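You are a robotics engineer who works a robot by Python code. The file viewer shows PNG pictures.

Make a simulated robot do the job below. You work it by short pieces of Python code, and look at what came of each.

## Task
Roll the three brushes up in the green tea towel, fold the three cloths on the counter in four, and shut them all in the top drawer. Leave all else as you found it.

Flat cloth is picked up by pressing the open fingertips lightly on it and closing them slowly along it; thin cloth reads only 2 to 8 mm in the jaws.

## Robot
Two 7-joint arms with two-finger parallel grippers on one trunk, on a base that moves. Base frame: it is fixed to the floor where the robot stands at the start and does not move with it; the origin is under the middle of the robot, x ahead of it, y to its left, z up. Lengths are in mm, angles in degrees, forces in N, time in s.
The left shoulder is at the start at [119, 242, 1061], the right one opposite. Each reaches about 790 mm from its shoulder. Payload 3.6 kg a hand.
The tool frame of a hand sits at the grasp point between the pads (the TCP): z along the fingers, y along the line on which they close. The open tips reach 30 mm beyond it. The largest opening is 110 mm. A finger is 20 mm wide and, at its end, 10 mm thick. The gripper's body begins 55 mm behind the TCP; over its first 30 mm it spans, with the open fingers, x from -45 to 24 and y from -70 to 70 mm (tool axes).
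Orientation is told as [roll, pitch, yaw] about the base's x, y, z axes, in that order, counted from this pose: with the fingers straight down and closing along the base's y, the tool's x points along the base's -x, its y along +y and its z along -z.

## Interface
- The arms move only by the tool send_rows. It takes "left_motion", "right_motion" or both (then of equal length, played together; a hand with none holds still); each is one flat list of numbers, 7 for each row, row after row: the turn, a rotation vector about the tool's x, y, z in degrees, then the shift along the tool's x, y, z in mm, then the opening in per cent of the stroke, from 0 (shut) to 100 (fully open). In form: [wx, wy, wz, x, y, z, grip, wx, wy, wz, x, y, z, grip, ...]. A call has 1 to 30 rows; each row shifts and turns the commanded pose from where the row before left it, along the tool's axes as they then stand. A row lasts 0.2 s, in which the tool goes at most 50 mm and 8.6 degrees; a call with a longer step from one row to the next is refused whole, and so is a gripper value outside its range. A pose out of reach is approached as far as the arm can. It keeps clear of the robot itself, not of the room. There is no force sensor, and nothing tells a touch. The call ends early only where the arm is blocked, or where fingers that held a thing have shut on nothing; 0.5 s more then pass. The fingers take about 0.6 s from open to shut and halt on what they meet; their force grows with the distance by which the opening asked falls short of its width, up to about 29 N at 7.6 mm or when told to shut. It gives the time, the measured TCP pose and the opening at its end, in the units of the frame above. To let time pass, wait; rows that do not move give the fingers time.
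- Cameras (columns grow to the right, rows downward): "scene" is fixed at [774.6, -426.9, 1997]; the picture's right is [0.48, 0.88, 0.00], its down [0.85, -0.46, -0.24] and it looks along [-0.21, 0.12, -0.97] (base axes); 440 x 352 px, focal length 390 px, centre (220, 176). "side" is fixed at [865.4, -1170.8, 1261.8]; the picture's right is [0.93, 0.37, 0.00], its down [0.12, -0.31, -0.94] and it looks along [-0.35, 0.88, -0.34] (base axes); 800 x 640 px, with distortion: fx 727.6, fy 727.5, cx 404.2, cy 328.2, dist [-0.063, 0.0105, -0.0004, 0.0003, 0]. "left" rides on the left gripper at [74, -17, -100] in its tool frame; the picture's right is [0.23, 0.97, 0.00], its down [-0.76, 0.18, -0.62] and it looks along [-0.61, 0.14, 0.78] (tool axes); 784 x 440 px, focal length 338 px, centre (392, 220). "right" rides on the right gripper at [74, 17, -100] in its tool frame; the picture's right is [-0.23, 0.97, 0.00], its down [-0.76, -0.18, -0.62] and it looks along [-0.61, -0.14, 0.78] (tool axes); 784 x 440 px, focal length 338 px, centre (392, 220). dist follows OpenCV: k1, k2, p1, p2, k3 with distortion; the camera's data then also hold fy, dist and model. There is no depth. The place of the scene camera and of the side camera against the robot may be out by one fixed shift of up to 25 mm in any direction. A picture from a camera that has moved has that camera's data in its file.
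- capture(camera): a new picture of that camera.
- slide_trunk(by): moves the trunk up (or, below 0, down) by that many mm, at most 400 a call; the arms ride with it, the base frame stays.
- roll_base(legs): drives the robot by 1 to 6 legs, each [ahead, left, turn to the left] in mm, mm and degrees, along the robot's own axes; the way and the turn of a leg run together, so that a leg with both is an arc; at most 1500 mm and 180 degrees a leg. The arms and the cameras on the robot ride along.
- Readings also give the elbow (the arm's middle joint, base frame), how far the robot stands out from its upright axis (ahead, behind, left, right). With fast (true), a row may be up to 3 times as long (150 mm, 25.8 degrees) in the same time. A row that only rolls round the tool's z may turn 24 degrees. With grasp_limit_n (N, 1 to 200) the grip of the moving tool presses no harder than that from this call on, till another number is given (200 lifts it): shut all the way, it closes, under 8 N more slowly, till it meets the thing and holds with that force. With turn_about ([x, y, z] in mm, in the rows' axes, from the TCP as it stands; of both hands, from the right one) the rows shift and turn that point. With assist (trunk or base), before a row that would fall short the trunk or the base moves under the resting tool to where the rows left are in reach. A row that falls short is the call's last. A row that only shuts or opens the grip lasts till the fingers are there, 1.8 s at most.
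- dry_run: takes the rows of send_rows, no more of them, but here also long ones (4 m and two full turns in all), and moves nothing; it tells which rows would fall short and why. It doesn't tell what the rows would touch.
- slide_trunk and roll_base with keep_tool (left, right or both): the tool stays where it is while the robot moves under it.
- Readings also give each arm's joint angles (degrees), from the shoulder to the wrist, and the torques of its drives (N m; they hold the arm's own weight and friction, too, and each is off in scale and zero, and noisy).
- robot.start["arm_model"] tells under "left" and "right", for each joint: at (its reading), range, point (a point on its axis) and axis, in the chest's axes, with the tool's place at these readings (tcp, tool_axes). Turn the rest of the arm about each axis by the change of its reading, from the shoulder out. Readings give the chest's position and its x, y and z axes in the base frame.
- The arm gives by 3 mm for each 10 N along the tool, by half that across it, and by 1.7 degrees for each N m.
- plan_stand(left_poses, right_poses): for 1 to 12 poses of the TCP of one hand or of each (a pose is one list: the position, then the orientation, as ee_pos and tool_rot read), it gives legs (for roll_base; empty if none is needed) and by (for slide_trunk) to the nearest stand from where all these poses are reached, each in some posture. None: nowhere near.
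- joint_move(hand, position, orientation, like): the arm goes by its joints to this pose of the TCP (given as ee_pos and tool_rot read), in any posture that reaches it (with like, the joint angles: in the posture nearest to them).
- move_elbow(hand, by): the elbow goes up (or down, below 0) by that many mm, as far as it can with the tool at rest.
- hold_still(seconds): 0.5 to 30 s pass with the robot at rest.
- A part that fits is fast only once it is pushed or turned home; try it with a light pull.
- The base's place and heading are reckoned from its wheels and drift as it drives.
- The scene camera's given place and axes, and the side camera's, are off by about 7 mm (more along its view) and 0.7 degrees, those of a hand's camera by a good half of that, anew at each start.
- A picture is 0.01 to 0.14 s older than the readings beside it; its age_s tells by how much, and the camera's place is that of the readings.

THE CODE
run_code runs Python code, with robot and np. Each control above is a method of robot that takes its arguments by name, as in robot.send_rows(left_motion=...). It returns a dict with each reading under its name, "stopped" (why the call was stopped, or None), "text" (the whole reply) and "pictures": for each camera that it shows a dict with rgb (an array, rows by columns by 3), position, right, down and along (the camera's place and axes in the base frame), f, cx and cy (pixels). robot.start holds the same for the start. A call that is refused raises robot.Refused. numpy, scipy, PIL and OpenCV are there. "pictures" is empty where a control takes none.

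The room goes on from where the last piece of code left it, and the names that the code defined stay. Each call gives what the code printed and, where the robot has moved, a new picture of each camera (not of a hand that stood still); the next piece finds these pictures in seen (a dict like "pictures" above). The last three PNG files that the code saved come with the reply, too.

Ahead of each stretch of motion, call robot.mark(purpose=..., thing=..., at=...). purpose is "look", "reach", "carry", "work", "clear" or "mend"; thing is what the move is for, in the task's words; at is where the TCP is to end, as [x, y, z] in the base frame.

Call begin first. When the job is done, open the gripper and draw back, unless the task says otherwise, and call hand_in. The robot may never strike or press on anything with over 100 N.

Request:
begin()

```text
The code runs in /workdir/runs/start0.
t: 0.0
left_ee_pos: [412.8, -41.2, 1238.4]
left_tool_rot: [-0.1, 0.6, -0.2]
left_grip_width: 109.9
left_joint angles: [160.7, -2.5, -96.2, 59.5, -91.1, 140.7, -166.0]
left_joint torques: [9.2, 5.9, 3.41, -5.36, 0.01, 0.04, -0.15]
left_elbow: [300.0, 199.1, 1312.0]
right_ee_pos: [301.4, -440.9, 1029.7]
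right_tool_rot: [0.0, 0.2, 0.0]
right_grip_width: 109.9
right_joint angles: [50.7, 137.0, -27.8, 128.5, 157.9, -95.1, 37.9]
right_joint torques: [1.22, 7.03, 4.75, -5.38, 0.09, 0.02, 0.02]
right_elbow: [15.1, -463.9, 1255.9]
trunk travel left (down, up): [-179.0, 584.0]
robot x, y, heading: [-1.3, 0.3, 0.0]
stands out: [460.0, 270.0, 300.0, 540.0]
chest position: [99.8, -0.1, 1066.2]
chest axes: [[0.9611, 0.0001, -0.2763], [0.0, 1.0, 0.0002], [0.2763, -0.0002, 0.9611]]
at 0 s; pictures: scene, right, left, side
```

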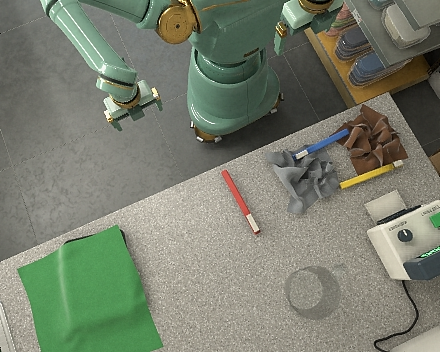

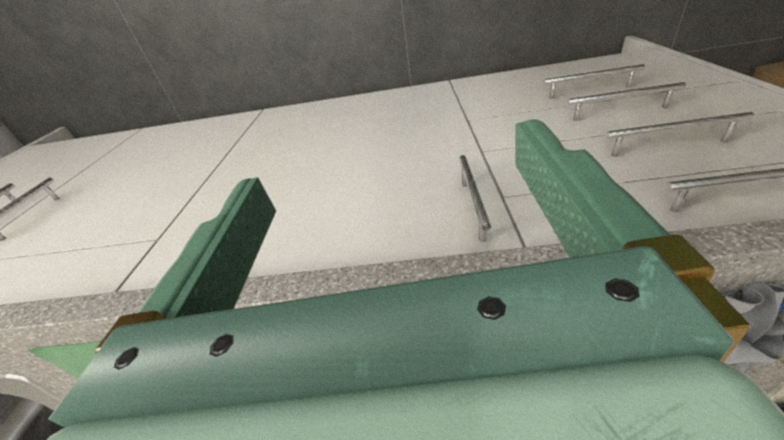

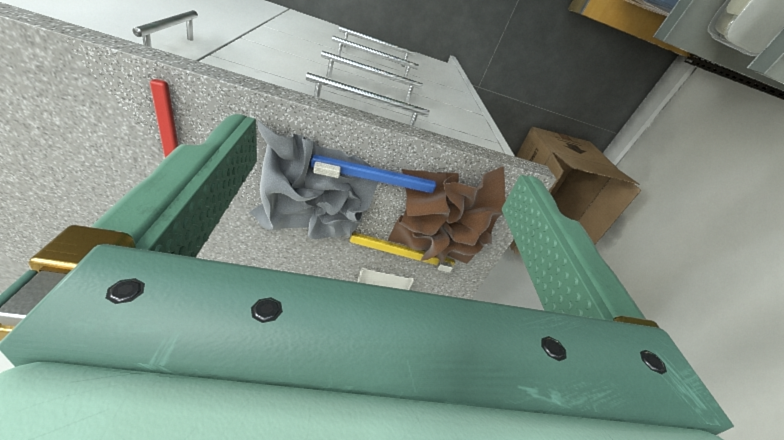

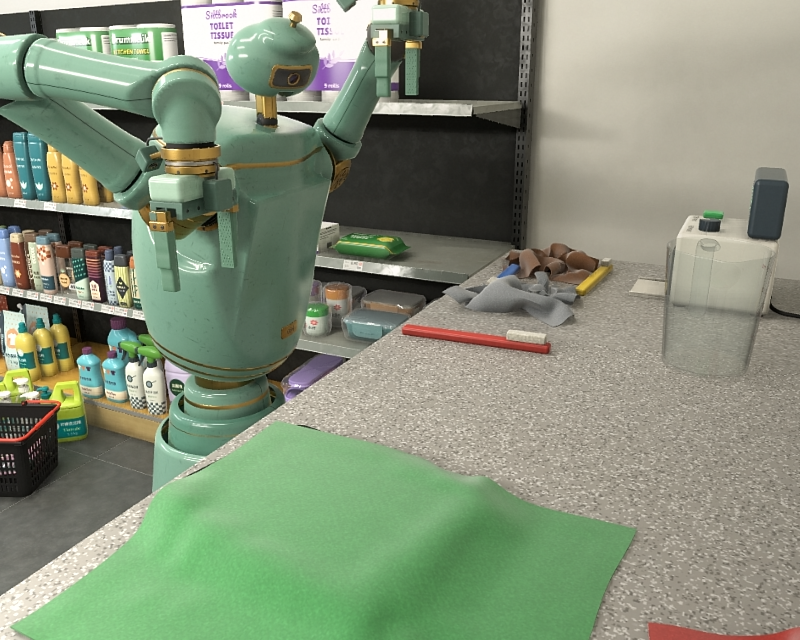

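```python
from PIL import Image
import cv2
print(robot.start.keys())
for k,v in robot.start['pictures'].items():
    print(k, {a:(b if a!='rgb' else b.shape) for a,b in v.items()})
print(robot.start['arm_model'])
def up(img,name,s=3,box=None):
    im=Image.fromarray(img)
    if box: im=im.crop(box)
    im=im.resize((int(im.width*s),int(im.height*s)),Image.LANCZOS); im.save(name)
P=robot.start['pictures']
up(P['scene']['rgb'],'a.png',3)
up(P['side']['rgb'],'b.png',2)
up(P['left']['rgb'],'c.png',4,(220,60,560,300))
```

```text
dict_keys(['stopped', 'text', 't', 'left_ee_pos', 'left_tool_rot', 'left_grip_width', 'left_joint angles', 'left_joint torques', 'left_elbow', 'right_ee_pos', 'right_tool_rot', 'right_grip_width', 'right_joint angles', 'right_joint torques', 'right_elbow', 'trunk travel left (down, up)', 'robot x, y, heading', 'stands out', 'chest position', 'chest axes', 'pictures', 'arm_model'])
scene {'position': array([ 774.6, -426.9, 1997. ]), 'right': array([0.4767, 0.8791, 0.    ]), 'down': array([ 0.8528, -0.4624, -0.2428]), 'along': array([-0.2134,  0.1158, -0.9701]), 'f': 389.7, 'cx': 220.0, 'cy': 176.0, 'age_s': 0.124, 'rgb': (352, 440, 3)}
right {'position': array([ 229.2, -423.3, 1130. ]), 'right': array([ 0.2281,  0.9736, -0.0019]), 'down': array([ 0.763 , -0.1775,  0.6216]), 'along': array([ 0.6049, -0.1432, -0.7834]), 'f': 337.7, 'cx': 392.0, 'cy': 220.0, 'age_s': 0.128, 'rgb': (440, 784, 3)}
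left {'position': array([ 339.1,  -58. , 1339.1]), 'right': array([-2.232e-01,  9.748e-01, -5.000e-04]), 'down': array([0.7684, 0.1762, 0.6153]), 'along': array([ 0.5999,  0.137 , -0.7882]), 'f': 337.7, 'cx': 392.0, 'cy': 220.0, 'age_s': 0.119, 'rgb': (440, 784, 3)}
side {'position': array([  865.4, -1170.8,  1261.8]), 'right': array([0.9301, 0.3674, 0.    ]), 'down': array([ 0.1234, -0.3124, -0.9419]), 'along': array([-0.346 ,  0.8761, -0.3359]), 'f': 727.6, 'cx': 404.2, 'cy': 328.2, 'fy': 727.5, 'dist': array([-0.063 ,  0.0105, -0.0004,  0.0003,  0.    ]), 'model': 'radial', 'age_s': 0.117, 'rgb': (640, 800, 3)}
{'left': {'at': [160.71, -2.55, -96.19, 59.53, -91.07, 140.71, -166.0], 'range': [[-66.0, 170.0], [-23.0, 147.0], [-147.0, 147.0], [2.0, 144.0], [-164.0, 164.0], [-164.0, 164.0], [-172.0, 172.0]], 'point': [[19.4, 173.9, 0.1], [19.4, 242.0, 0.1], [50.3, 237.8, 88.4], [124.8, 199.2, 292.1], [154.1, 131.8, 354.9], [201.6, -40.3, 435.5], [216.3, -40.4, 382.5]], 'axis': [[-0.0001, -1.0, 0.0002], [-0.944, 0.0001, 0.33], [-0.3296, 0.0443, -0.9431], [0.9401, 0.1076, -0.3235], [-0.2423, 0.8785, -0.4117], [0.0714, 0.8406, 0.5369], [-0.267, 0.0022, 0.9637]], 'slides': [False, False, False, False, False, False, False], 'tcp': [252.3, -40.7, 252.4], 'tool_axes': [[-0.9637, 0.0032, -0.267], [0.0037, 1.0, -0.0012], [0.267, -0.0022, -0.9637]]}, 'right': {'at': [50.7, 137.01, -27.81, 128.55, 157.88, -95.14, 37.95], 'range': [[-66.0, 170.0], [-23.0, 147.0], [-147.0, 147.0], [2.0, 144.0], [-164.0, 164.0], [-164.0, 164.0], [-172.0, 172.0]], 'point': [[19.4, -173.4, 0.2], [19.4, -241.5, 0.2], [-33.6, -305.3, 43.6], [-133.8, -464.1, 158.8], [-41.4, -471.3, 186.4], [151.2, -440.4, 203.9], [166.2, -440.4, 151.0]], 'axis': [[-0.0001, -1.0, 0.0002], [-0.633, -0.0001, -0.7742], [-0.5663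, -0.6818, 0.4631], [-0.1716, 0.6471, 0.7428], [0.9834, 0.1581, 0.0895], [0.6489, -0.6832, -0.3348], [0.2738, -0.0007, -0.9618]], 'slides': [False, False, False, False, False, False, False], 'tcp': [203.2, -440.5, 21.2], 'tool_axes': [[-0.9618, 0.0001, -0.2738], [0.0003, 1.0, -0.0007], [0.2738, -0.0007, -0.9618]]}}
at 0 s; pictures: a.png, b.png, c.png
```

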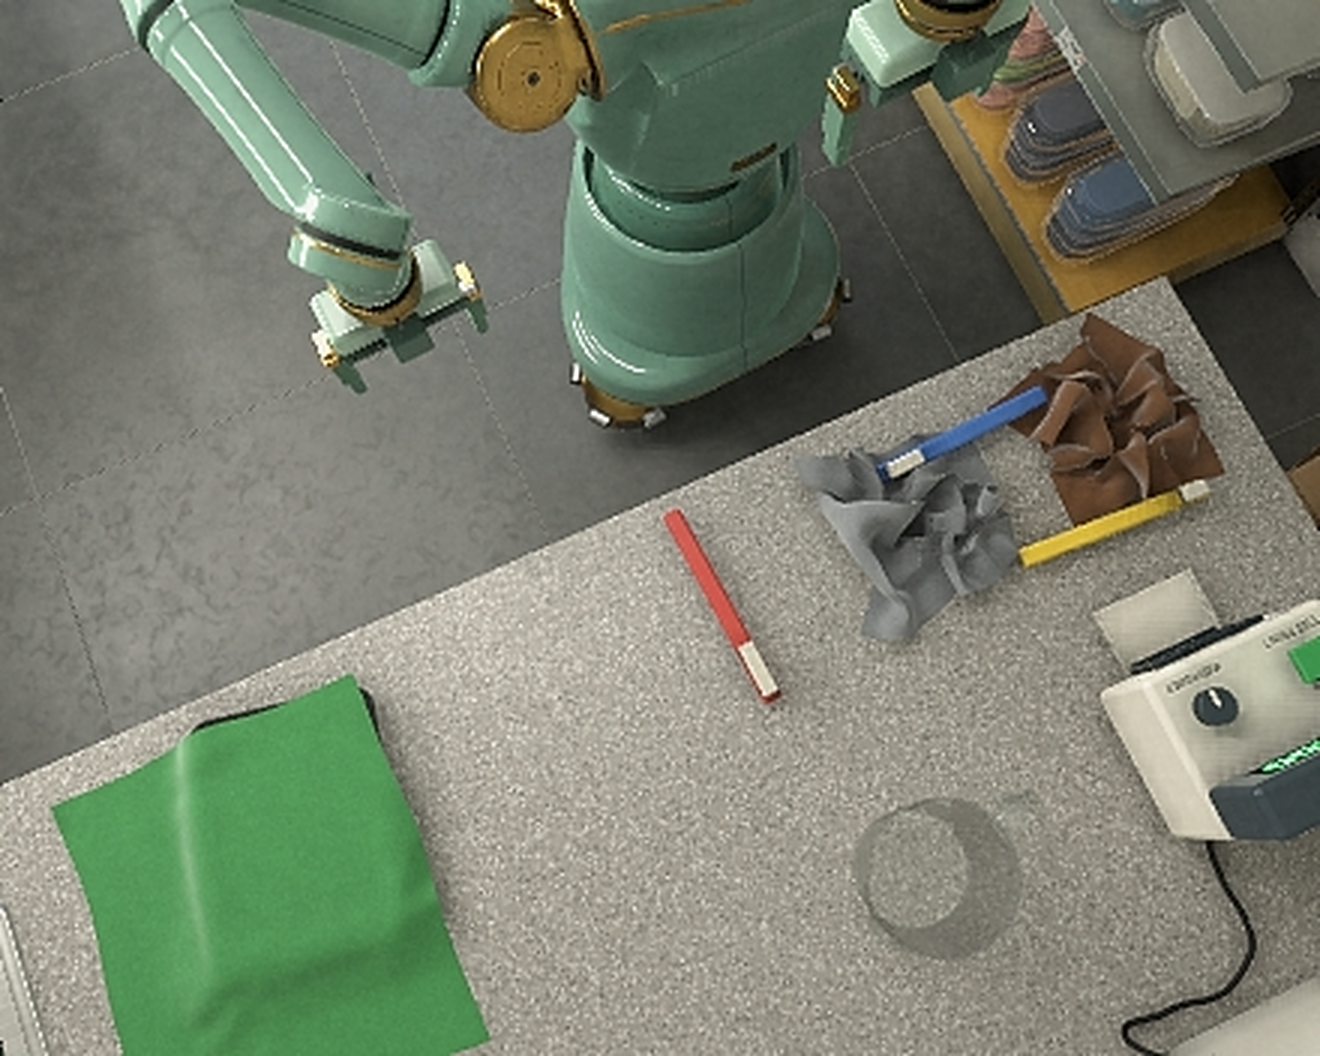

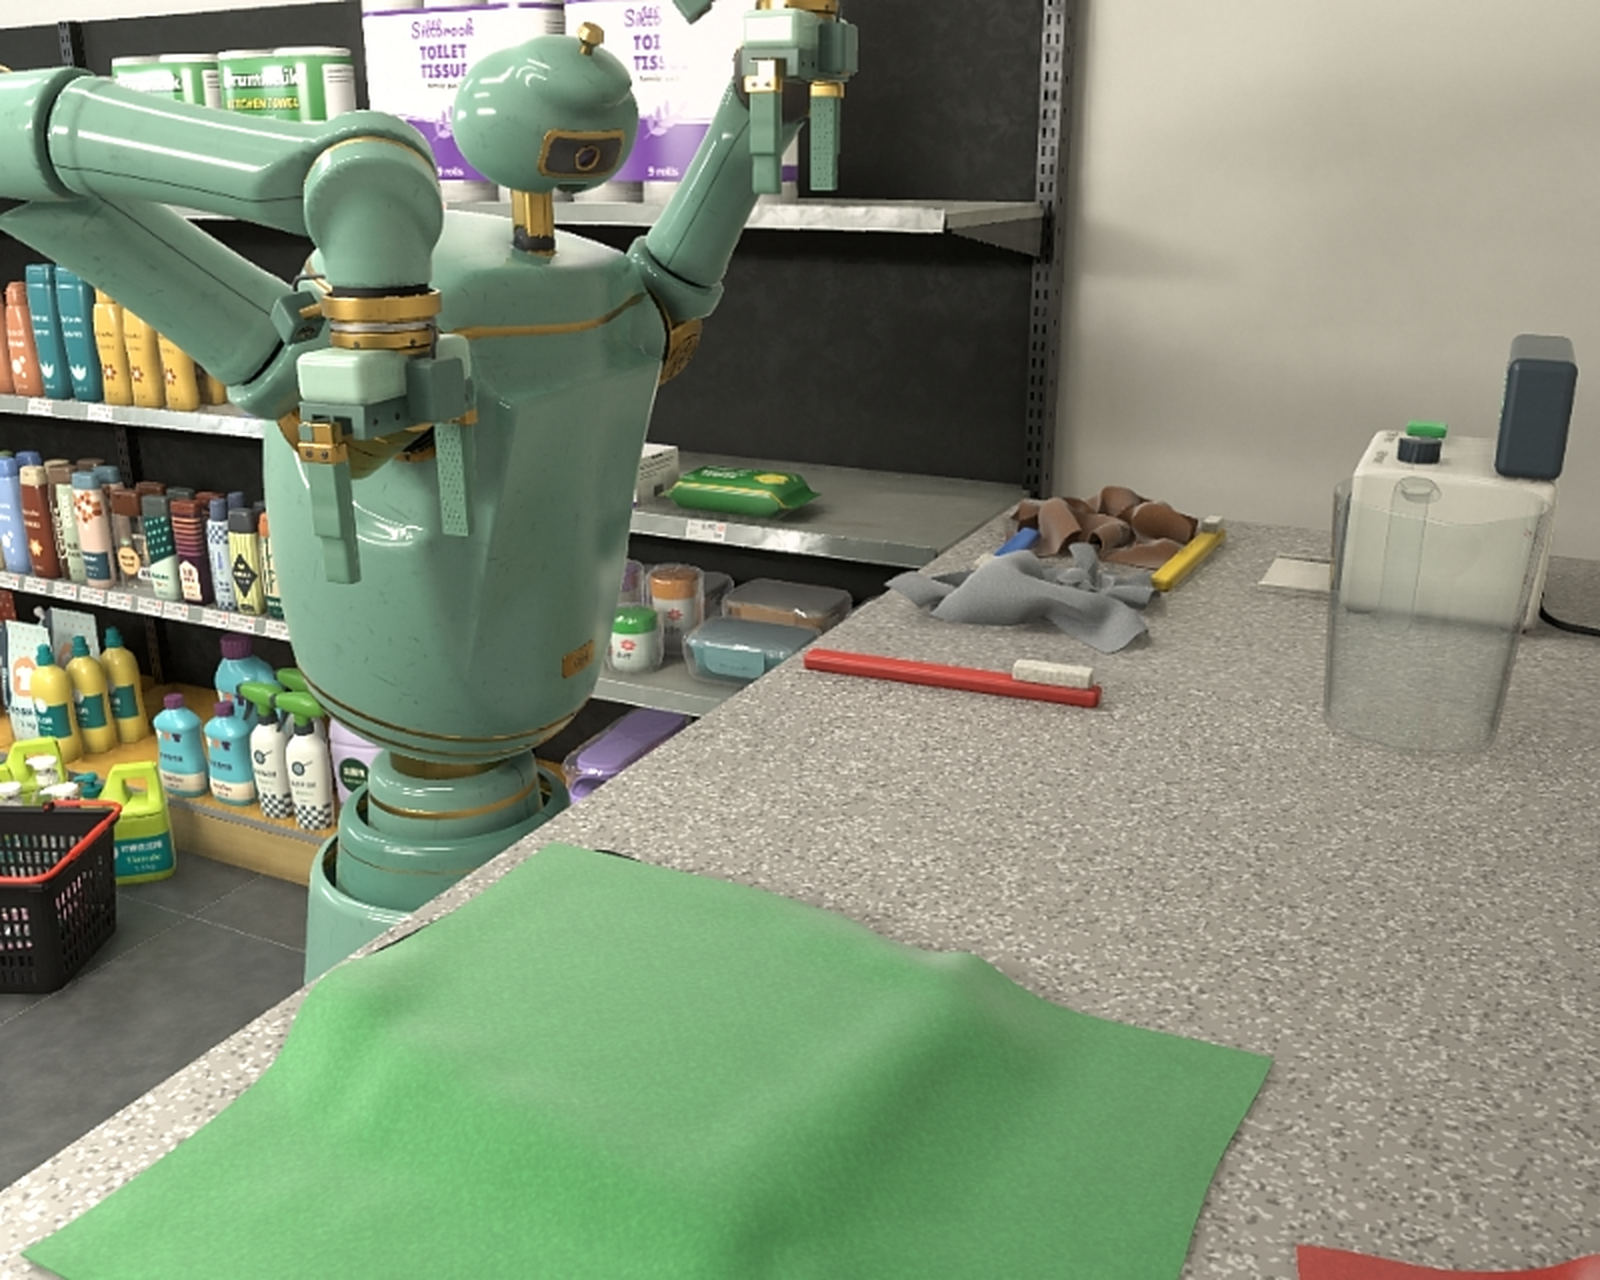

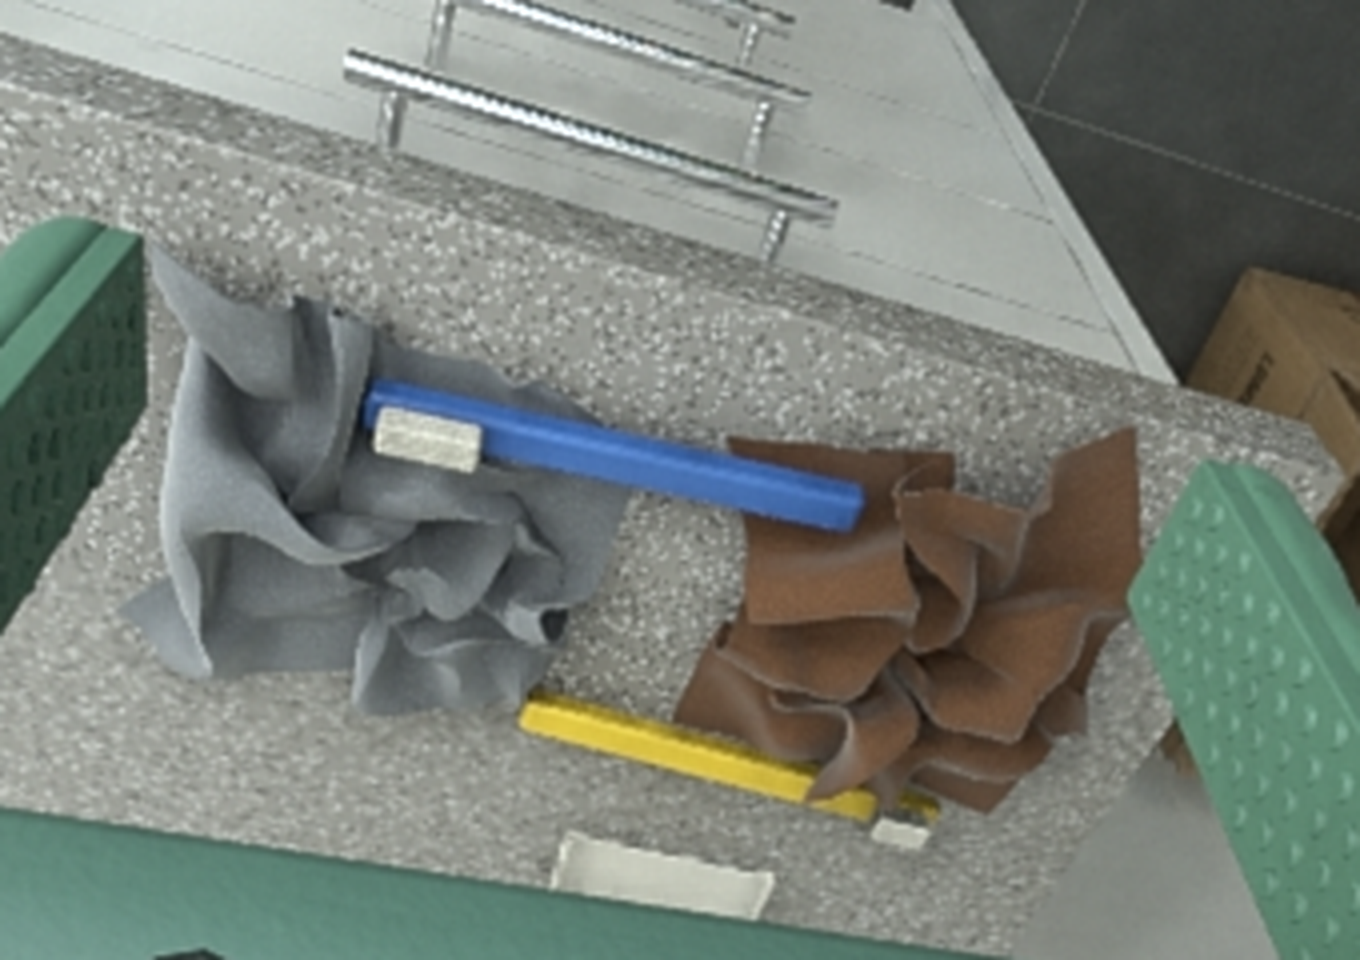

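```python
from scipy.spatial.transform import Rotation as Rot
np.set_printoptions(precision=1,suppress=True,linewidth=150)
def ray(c,u,v):
    if 'dist' in c and c['dist'] is not None:
        K=np.array([[c['f'],0,c['cx']],[0,c.get('fy',c['f']),c['cy']],[0,0,1]])
        p=cv2.undistortPoints(np.array([[[u,v]]],float),K,np.array(c['dist'],float))[0,0]
    else: p=[(u-c['cx'])/c['f'],(v-c['cy'])/c['f']]
    d=np.array(c['along'])+p[0]*np.array(c['right'])+p[1]*np.array(c['down'])
    return np.array(c['position'],float),d/np.linalg.norm(d)
def onz(c,u,v,z):
    o,d=ray(c,u,v); return o+d*(z-o[2])/d[2]
def onx(c,u,v,x):
    o,d=ray(c,u,v); return o+d*(x-o[0])/d[0]
def proj(c,p):
    p=np.atleast_2d(np.array(p,float))-np.array(c['position'])
    z=p@np.array(c['along']); x=p@np.array(c['right'])/z; y=p@np.array(c['down'])/z
    if 'dist' in c and c['dist'] is not None:
        k1,k2,p1,p2,k3=c['dist']; r2=x*x+y*y; f=1+k1*r2+k2*r2**2+k3*r2**3
        x,y=x*f+2*p1*x*y+p2*(r2+2*x*x), y*f+p1*(r2+2*y*y)+2*p2*x*y
    return np.stack([c['cx']+c['f']*x,c['cy']+c.get('fy',c['f'])*y],1)
def tri(*obs):
    A=np.zeros((3,3));b=np.zeros(3);R=[]
    for c,u,v in obs:
        o,d=ray(c,u,v);M=np.eye(3)-np.outer(d,d);A+=M;b+=M@o;R.append((o,M))
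    p=np.linalg.solve(A,b)
    return p,[round(float(np.linalg.norm(M@(p-o))),1) for o,M in R]
S,D,L,Rr=P['scene'],P['side'],P['left'],P['right']
print('red near end',tri((S,672/3,513/3),(D,807/2,655/2),(L,158,81)))
print('red far end',tri((S,773/3,698/3),(D,1099/2,695/2)))
print('yellow near',tri((S,1023/3,556/3),(D,1160/2,577/2),(L,220+525/4,60+708/4)))
print('towel c1',tri((S,353/3,675/3),(D,548/2,843/2)))
print('towel c2',tri((S,489/3,1041/3),(D,1272/2,1058/2)))
print('towel c3',tri((S,53/3,807/3),(D,22/2,1254/2)))
print('counter corner',tri((S,1165/3,277/3),(L,220+1340/4,60+478/4)))
print('paper',tri((S,1093/3,613/3),(D,1258/2,585/2),(L,220+568/4,60+833/4)))
```

```text
red near end (array([ 520.4, -291.3,  926.2]), [14.5, 3.1, 11.6])
red far end (array([ 723.3, -284.9,  922.3]), [5.1, 5.1])
yellow near (array([717. , -28. , 927.3]), [16.5, 3.6, 18.7])
towel c1 (array([ 518.7, -615.9,  932. ]), [10.3, 10.3])
towel c2 (array([ 862.3, -643.9,  914.4]), [3.9, 3.9])
towel c3 (array([ 493.1, -911.3,  912.1]), [11.8, 11.8])
counter corner (array([548.7, 265.3, 895.6]), [18.0, 18.0])
paper (array([793. ,   2.3, 920.1]), [16.7, 4.1, 18.6])
at 0 s; pictures: none, as the robot has not moved
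```

```python
from PIL import ImageDraw
def grid_crop(img,box,s,step=10,marks=None):
    im=Image.fromarray(img).crop(box); im=im.resize((int(im.width*s),int(im.height*s)),Image.BICUBIC)
    d=ImageDraw.Draw(im)
    for u in range((box[0]//step+1)*step,box[2],step):
        x=(u-box[0]+0.5)*s; d.line([(x,0),(x,6)],fill=(255,255,0)); d.text((x+2,6),str(u),fill=(255,255,0))
    for v in range((box[1]//step+1)*step,box[3],step):
        y=(v-box[1]+0.5)*s; d.line([(0,y),(6,y)],fill=(255,255,0)); d.text((8,y-5),str(v),fill=(255,255,0))
    if marks is not None:
        for u,v in marks:
            x=(u-box[0]+0.5)*s;y=(v-box[1]+0.5)*s; d.ellipse([x-2,y-2,x+2,y+2],fill=(255,0,255))
    return im
def hcat(ims,name):
    W=sum(i.width for i in ims);H=max(i.height for i in ims);o=Image.new('RGB',(W,H));x=0
    for i in ims:o.paste(i,(x,0));x+=i.width
    o.save(name)
R0=np.diag([-1.,1,-1])
def rpy2R(r): return Rot.from_euler('xyz',r,degrees=True).as_matrix()@R0
def R2rpy(R): return Rot.from_matrix(R@R0.T).as_euler('xyz',degrees=True)
def tips(st,h):
    p=np.array(st[h+'_ee_pos']);R=rpy2R(st[h+'_tool_rot']);w=st[h+'_grip_width']/2
    return np.array([p+R@np.array([x,s*(w+t),30]) for s in(-1,1) for x in(-10,10) for t in (0,10)])
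st=robot.start
T=np.vstack([tips(st,'left'),tips(st,'right')])
hcat([grid_crop(S['rgb'],(95,70,175,140),9,marks=proj(S,T)),grid_crop(S['rgb'],(260,0,340,70),9,marks=proj(S,T))],'a.png')
hcat([grid_crop(D['rgb'],(140,210,250,310),7,marks=proj(D,T)),grid_crop(D['rgb'],(350,20,450,120),7,marks=proj(D,T))],'b.png')
hcat([grid_crop(L['rgb'],(200,100,300,200),4,20,marks=proj(L,T[:8])),grid_crop(L['rgb'],(480,150,580,250),4,20,marks=proj(L,T[:8])),grid_crop(Rr['rgb'],(210,160,310,260),4,20,marks=proj(Rr,T[8:])),grid_crop(Rr['rgb'],(490,100,590,200),4,20,marks=proj(Rr,T[8:]))],'c.png')
```

```text
at 0 s; pictures: a.png, b.png, c.png
```

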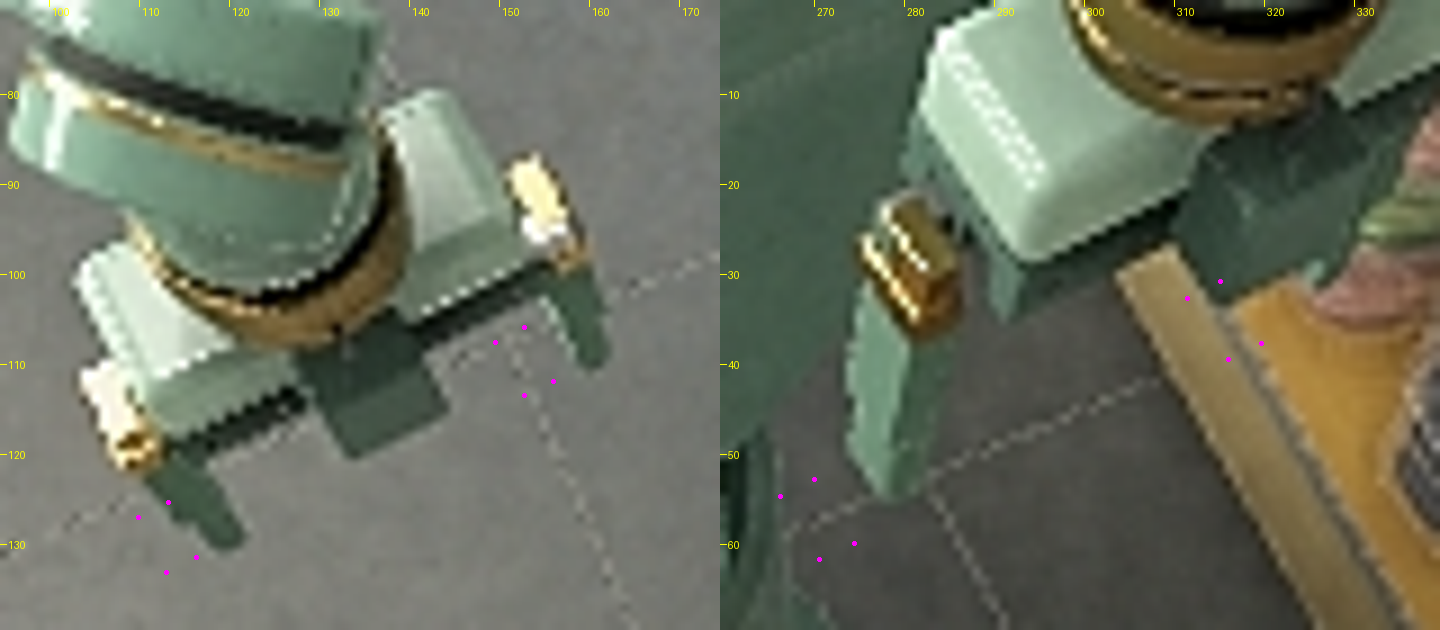

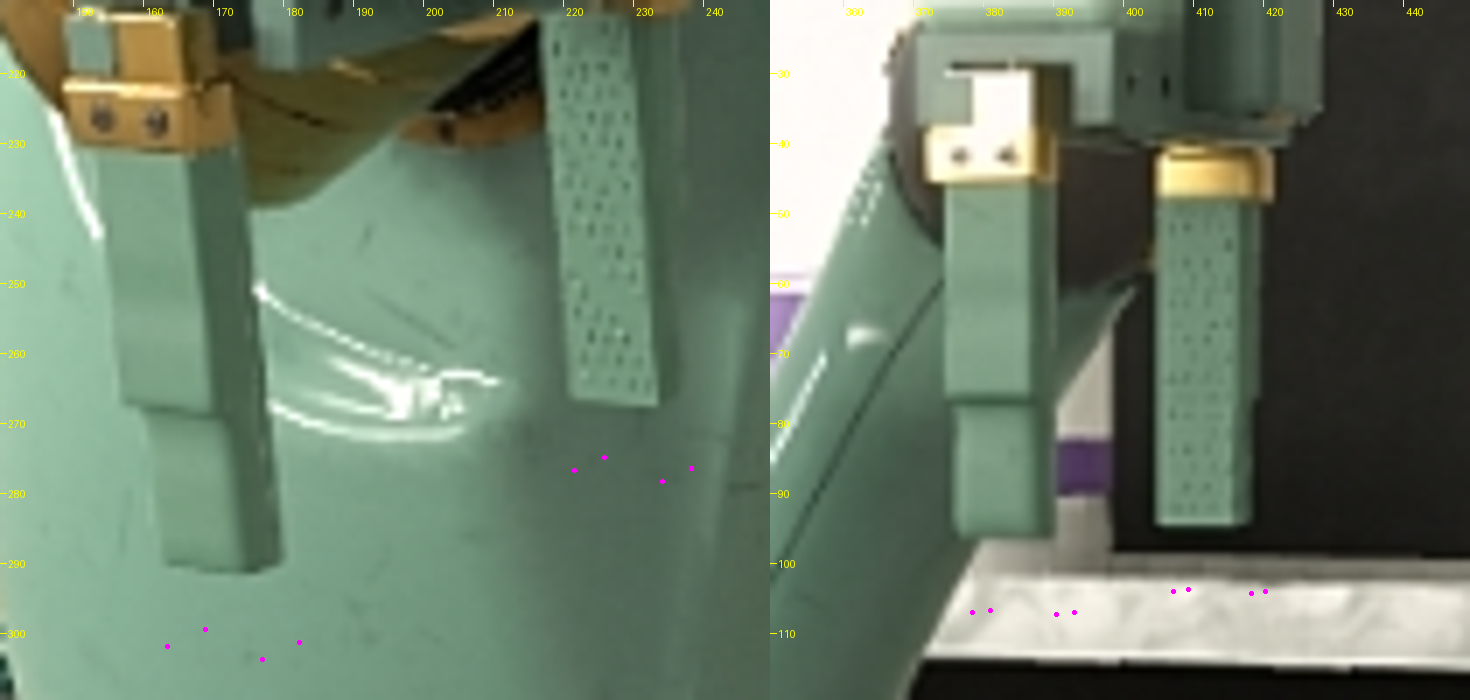

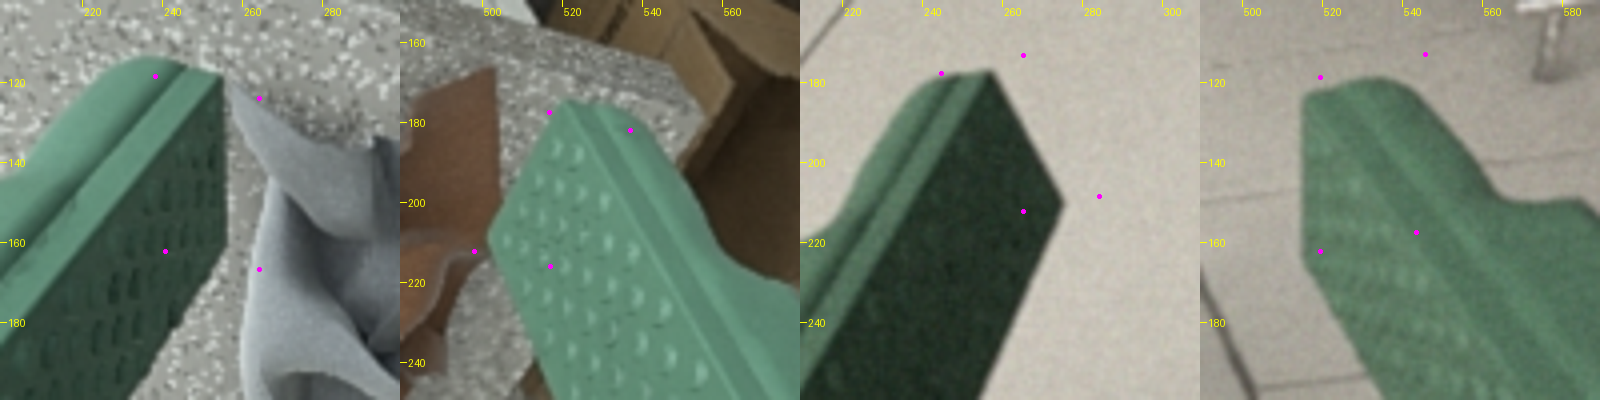

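```python
grid_crop(S['rgb'],(210,85,420,245),7).save('a.png')
grid_crop(D['rgb'],(390,230,680,365),5).save('b.png')
grid_crop(L['rgb'],(120,0,570,300),3.4,20).save('c.png')
```

```text
at 0 s; pictures: a.png, b.png, c.png
```

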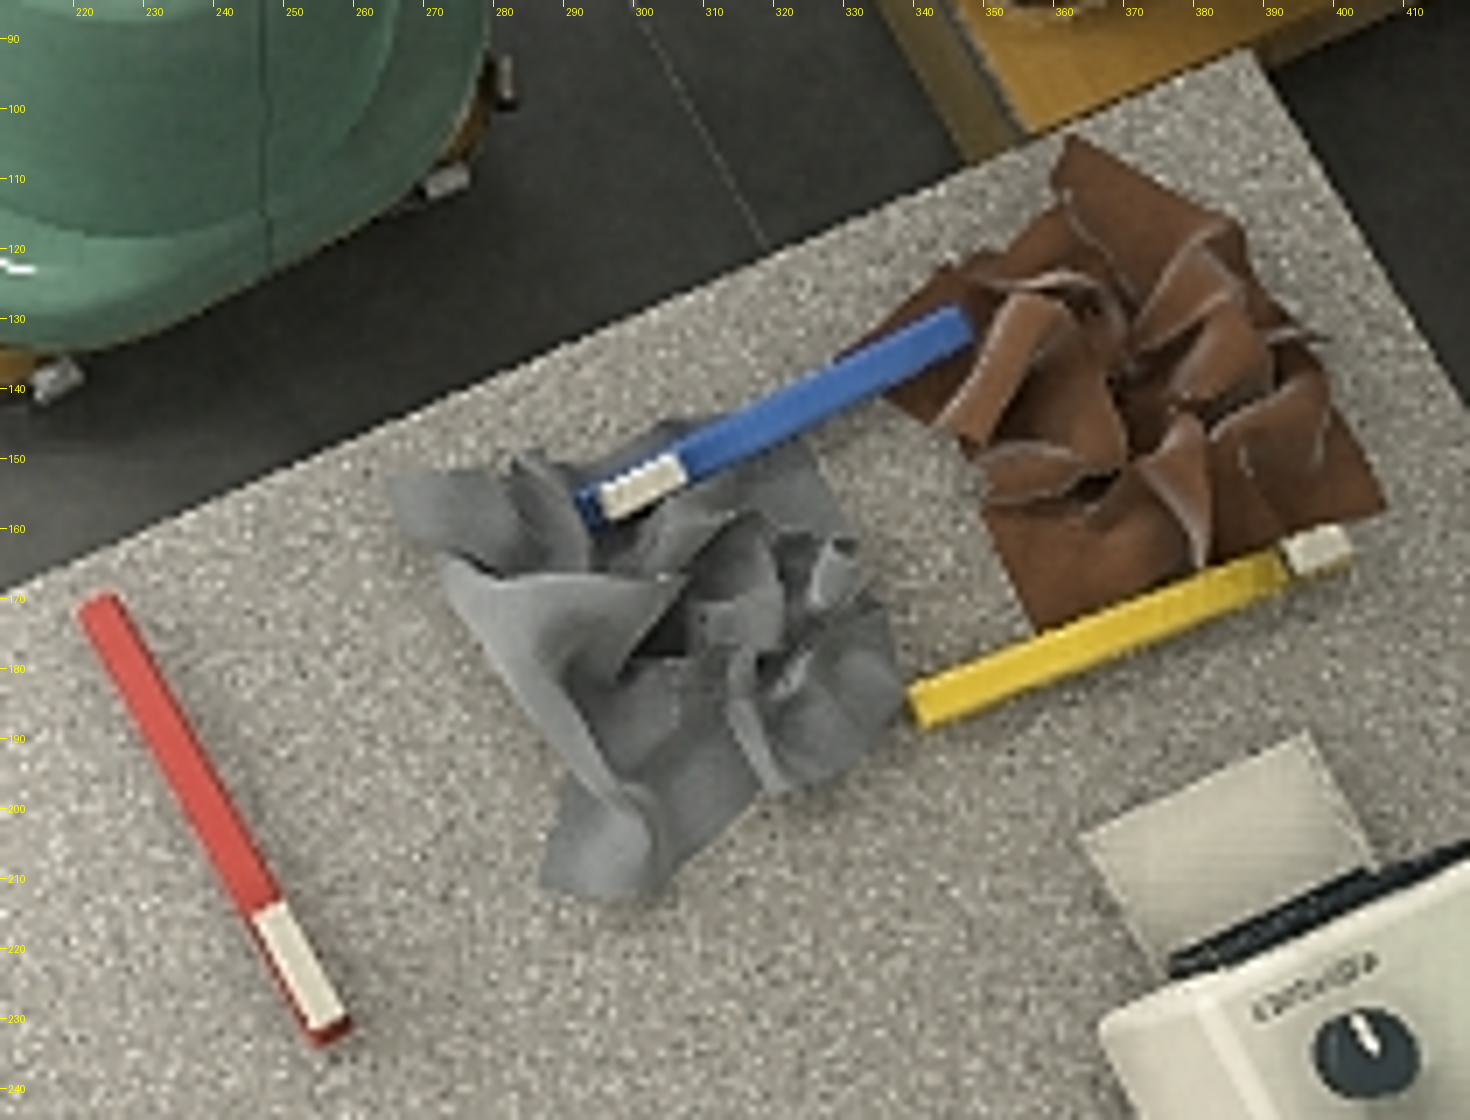

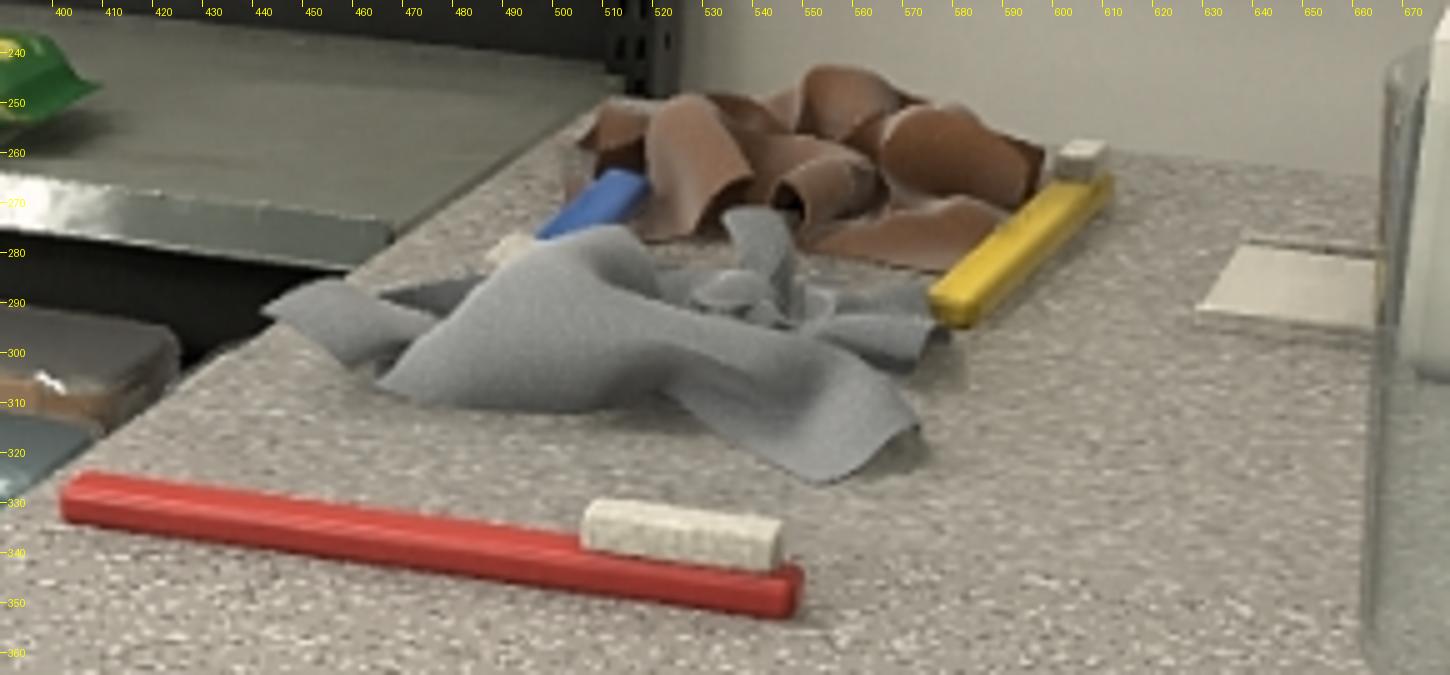

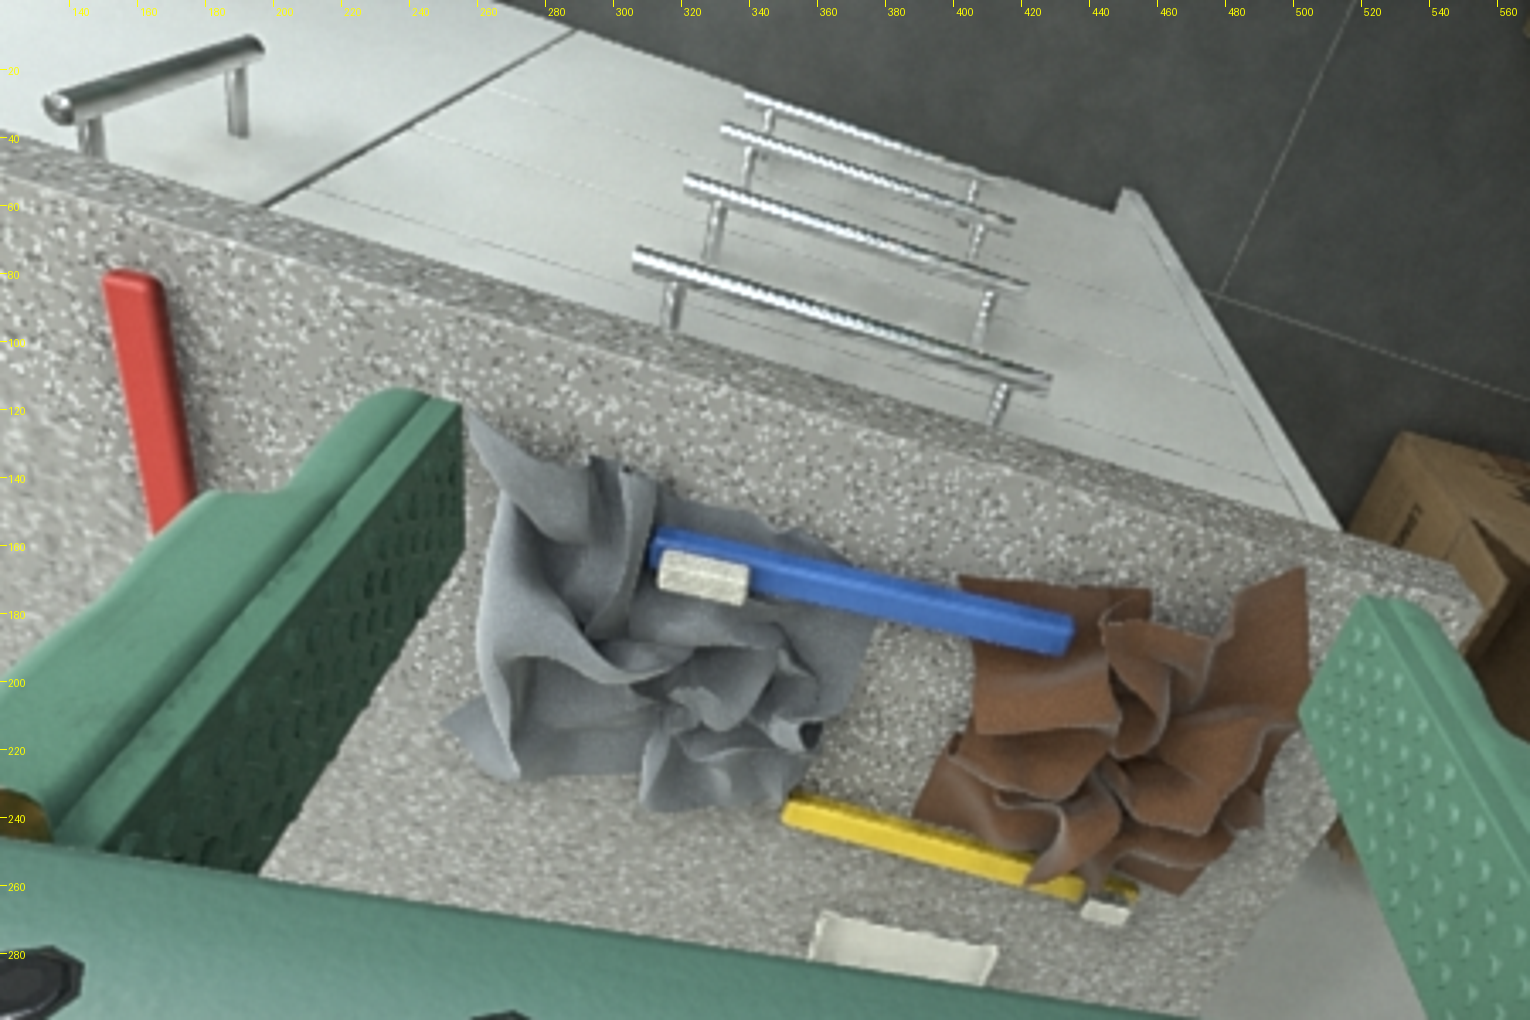

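```python
from scipy.optimize import least_squares
def corr(c,x):
    # x: 3 rot (deg, camera axes), 3 shift (mm, camera axes)
    M=np.stack([c['right'],c['down'],c['along']],1)
    U,_,Vt=np.linalg.svd(M);M=U@Vt
    M2=M@Rot.from_rotvec(np.radians(x[:3])).as_matrix()
    d=dict(c);d['right'],d['down'],d['along']=M2.T;d['position']=np.array(c['position'])+M@x[3:6]
    return d
sc=lambda X,Y:(210+X/7-.5,85+Y/7-.5); dc=lambda X,Y:(390+X/5-.5,230+Y/5-.5); lc=lambda X,Y:(120+X/3.4-.5,Y/3.4-.5)
s3=lambda X,Y:(X/3-.5,Y/3-.5); d2=lambda X,Y:(X/2-.5,Y/2-.5)
feat=[
 dict(scene=sc(97,602),side=dc(72,478),left=lc(132,281)),
 dict(scene=sc(325,1022),side=dc(775,520)),
 dict(scene=sc(381,470),side=dc(262,315),left=lc(465,408)),
 dict(scene=sc(538,882),side=dc(820,484),left=lc(441,722)),
 dict(scene=sc(1072,133),left=lc(1305,567)),
 dict(scene=sc(833,358),left=lc(958,575)),
 dict(scene=sc(1388,510),left=lc(1187,895)),
 dict(scene=sc(1037,635),left=lc(912,817)),
 dict(scene=sc(915,705),side=dc(952,295),left=lc(787,812)),
 dict(scene=sc(1078,838),side=dc(1196,309),left=lc(821,911)),
 dict(scene=sc(1305,732),side=dc(1240,243),left=lc(998,947)),
 dict(scene=sc(1250,48),left=lc(1483,603)),
 dict(scene=sc(963,322),side=dc(627,175),left=lc(1066,640)),
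 dict(scene=s3(353,675),side=d2(548,843)),
 dict(scene=s3(489,1041),side=d2(1272,1058)),
 dict(scene=s3(53,807),side=d2(22,1254),right=(31,350)),
]
def tp(st,h,v): return np.array(st[h+'_ee_pos'])+rpy2R(st[h+'_tool_rot'])@np.array(v,float)
known=[('left',tp(st,'left',[10,-55,30]),(255.3,118)),('left',tp(st,'left',[-10,-55,30]),(256,161)),('left',tp(st,'left',[10,55,30]),(520,174.5)),('left',tp(st,'left',[-10,55,30]),(501,209)),
('right',tp(st,'right',[10,-55,30]),(257.5,177)),('right',tp(st,'right',[-10,-55,30]),(275.5,210)),('right',tp(st,'right',[10,55,30]),(515,123)),('right',tp(st,'right',[-10,55,30]),(515,164)),
('side',tp(st,'right',[10,55,30]),(221,266.5)),('side',tp(st,'right',[-10,55,30]),(233.5,267.5)),('side',tp(st,'right',[-10,-55,30]),(180,289.7)),
('side',tp(st,'left',[10,55,30]),(404.7,94.4)),('side',tp(st,'left',[-10,55,30]),(416,94.5)),('side',tp(st,'left',[-10,-55,30]),(390,95.8)),
('scene',tp(st,'right',[-10,-55,30]),(121.5,129)),('scene',tp(st,'right',[-10,55,30]),(159.3,110.7)),('scene',tp(st,'left',[-10,-55,30]),(280.5,53.5))]
edge=[('scene',sc(0,588)),('scene',sc(1250,48)),('scene',s3(0,787)),('side',d2(0,1192)),('side',d2(500,865)),('side',dc(0,492)),('side',dc(590,115)),('left',lc(0,172)),('left',lc(1483,603))]
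names=['scene','side','left','right']
def cams(x):
    C={n:corr(P[n],x[6*i:6*i+6]) for i,n in enumerate(names)}
    for n in('scene','side'):C[n]['position']=C[n]['position']+x[24:27]
    return C
X0=[tri(*[(P[n],*uv) for n,uv in f.items()])[0] for f in feat]
def res(x):
    C=cams(x);r=[]
    r+=list(x[0:3]/.5)+list(x[3:6]/[5,5,10])+list(x[6:9]/.5)+list(x[9:12]/[5,5,10])
    r+=list(x[12:15]/.4)+list(x[15:18]/[3,3,5])+list(x[18:21]/.4)+list(x[21:24]/[3,3,5])+list(x[24:27]/14)
    H,ex,sl=x[27:30]
    for i,f in enumerate(feat):
        p=x[30+3*i:33+3*i]
        for n,uv in f.items(): r+=list((proj(C[n],p)[0]-uv)/(0.6 if n=='scene' else 1.2))
    for n,p,uv in known: r+=list((proj(C[n],p)[0]-uv)/{'scene':1.3,'side':2,'left':1.2,'right':1.2}[n])
    for n,uv in edge:
        p=onz(C[n],*uv,H); r.append((p[0]-ex-sl*p[1]/1000)/2)
    for i,dz in((3,2),(4,2),(5,2),(6,2),(7,2),(11,0),(14,2),(15,2)): r.append((x[32+3*i]-H-dz)/2)
    return np.array(r)
x0=np.concatenate([np.zeros(27),[915,500,0],np.ravel(X0)])
sol=least_squares(res,x0,loss='soft_l1');x=sol.x
print(sol.cost);print(x[:24].reshape(4,6),x[24:30]);print(x[30:].reshape(-1,3));print(np.abs(res(x)).max(),np.where(np.abs(res(x))>2))
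CAL={n:x[6*i:6*i+6].copy() for i,n in enumerate(names)};SH=x[24:27].copy();H=x[27]
def cal(n,c):
    d=corr(c,CAL[n])
    if n in('scene','side'):d['position']=d['position']+SH
    return d
def ortho(c,z,xr,yr,s=1.0,step=50):
    # picture: up = +x, left = +y
    xs=np.arange(xr[1],xr[0],-1/s);ys=np.arange(yr[1],yr[0],-1/s)
    Y,X=np.meshgrid(ys,xs);pts=np.stack([X.ravel(),Y.ravel(),np.full(X.size,z)],1)
    uv=proj(c,pts);dep=(pts-c['position'])@c['along'];uv[dep<20]=-10
    if 'dist' in c:
        q=pts-c['position'];uv[np.hypot(q@c['right'],q@c['down'])>1.0*dep]=-10
    im=cv2.remap(c['rgb'],uv[:,0].reshape(X.shape).astype(np.float32),uv[:,1].reshape(X.shape).astype(np.float32),cv2.INTER_CUBIC)
    im=Image.fromarray(im);d=ImageDraw.Draw(im)
    for xx in range(int(np.ceil(xr[0]/step)*step),int(xr[1])+1,step):
        d.text((2,(xr[1]-xx)*s-5),str(xx),fill=(255,255,0))
        for yy in range(int(np.ceil(yr[0]/step)*step),int(yr[1])+1,step):
            a,b=(yr[1]-yy)*s,(xr[1]-xx)*s;d.line([(a-3,b),(a+3,b)],fill=(0,255,255));d.line([(a,b-3),(a,b+3)],fill=(0,255,255))
    for yy in range(int(np.ceil(yr[0]/step)*step),int(yr[1])+1,step): d.text(((yr[1]-yy)*s-10,2),str(yy),fill=(255,255,0))
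    return im
ortho(cal('scene',S),H,(400,1250),(-1100,350),1.05,100).save('a.png')
ortho(cal('side',D),H,(400,1250),(-1100,350),1.05,100).save('b.png')
up(Rr['rgb'],'c.png',2)
```

```text
25.41833297019282
[[-0.2 -1.4  0.3  1.3 -0.5 -0.5]
 [ 0.3 -0.1  0.4 -0.5  2.  -0.4]
 [-0.4 -0.   0.1  0.9 -0.   6. ]
 [ 0.   0.2 -0.   2.2 -1.4  2. ]] [  0.1   3.9 -21.1 905.3 524.3  74.8]
[[ 522.7 -302.2  916. ]
 [ 713.9 -308.5  930.9]
 [ 535.4 -181.9  932.5]
 [ 706.3 -205.3  906.7]
 [ 540.5  152.3  907.7]
 [ 576.7   11.4  907.7]
 [ 738.4  173.4  906.8]
 [ 715.    20.8  907.4]
 [ 717.2  -40.6  916.9]
 [ 791.1  -11.8  910.7]
 [ 798.1   89.4  908.2]
 [ 542.9  238.8  904.9]
 [ 590.4   61.3  920.3]
 [ 518.  -630.8  925.5]
 [ 856.  -662.1  907.2]
 [ 493.4 -921.4  908.9]]
3.8202008949233264 (array([  1, 145, 146]),)
at 0 s; pictures: a.png, b.png, c.png
```

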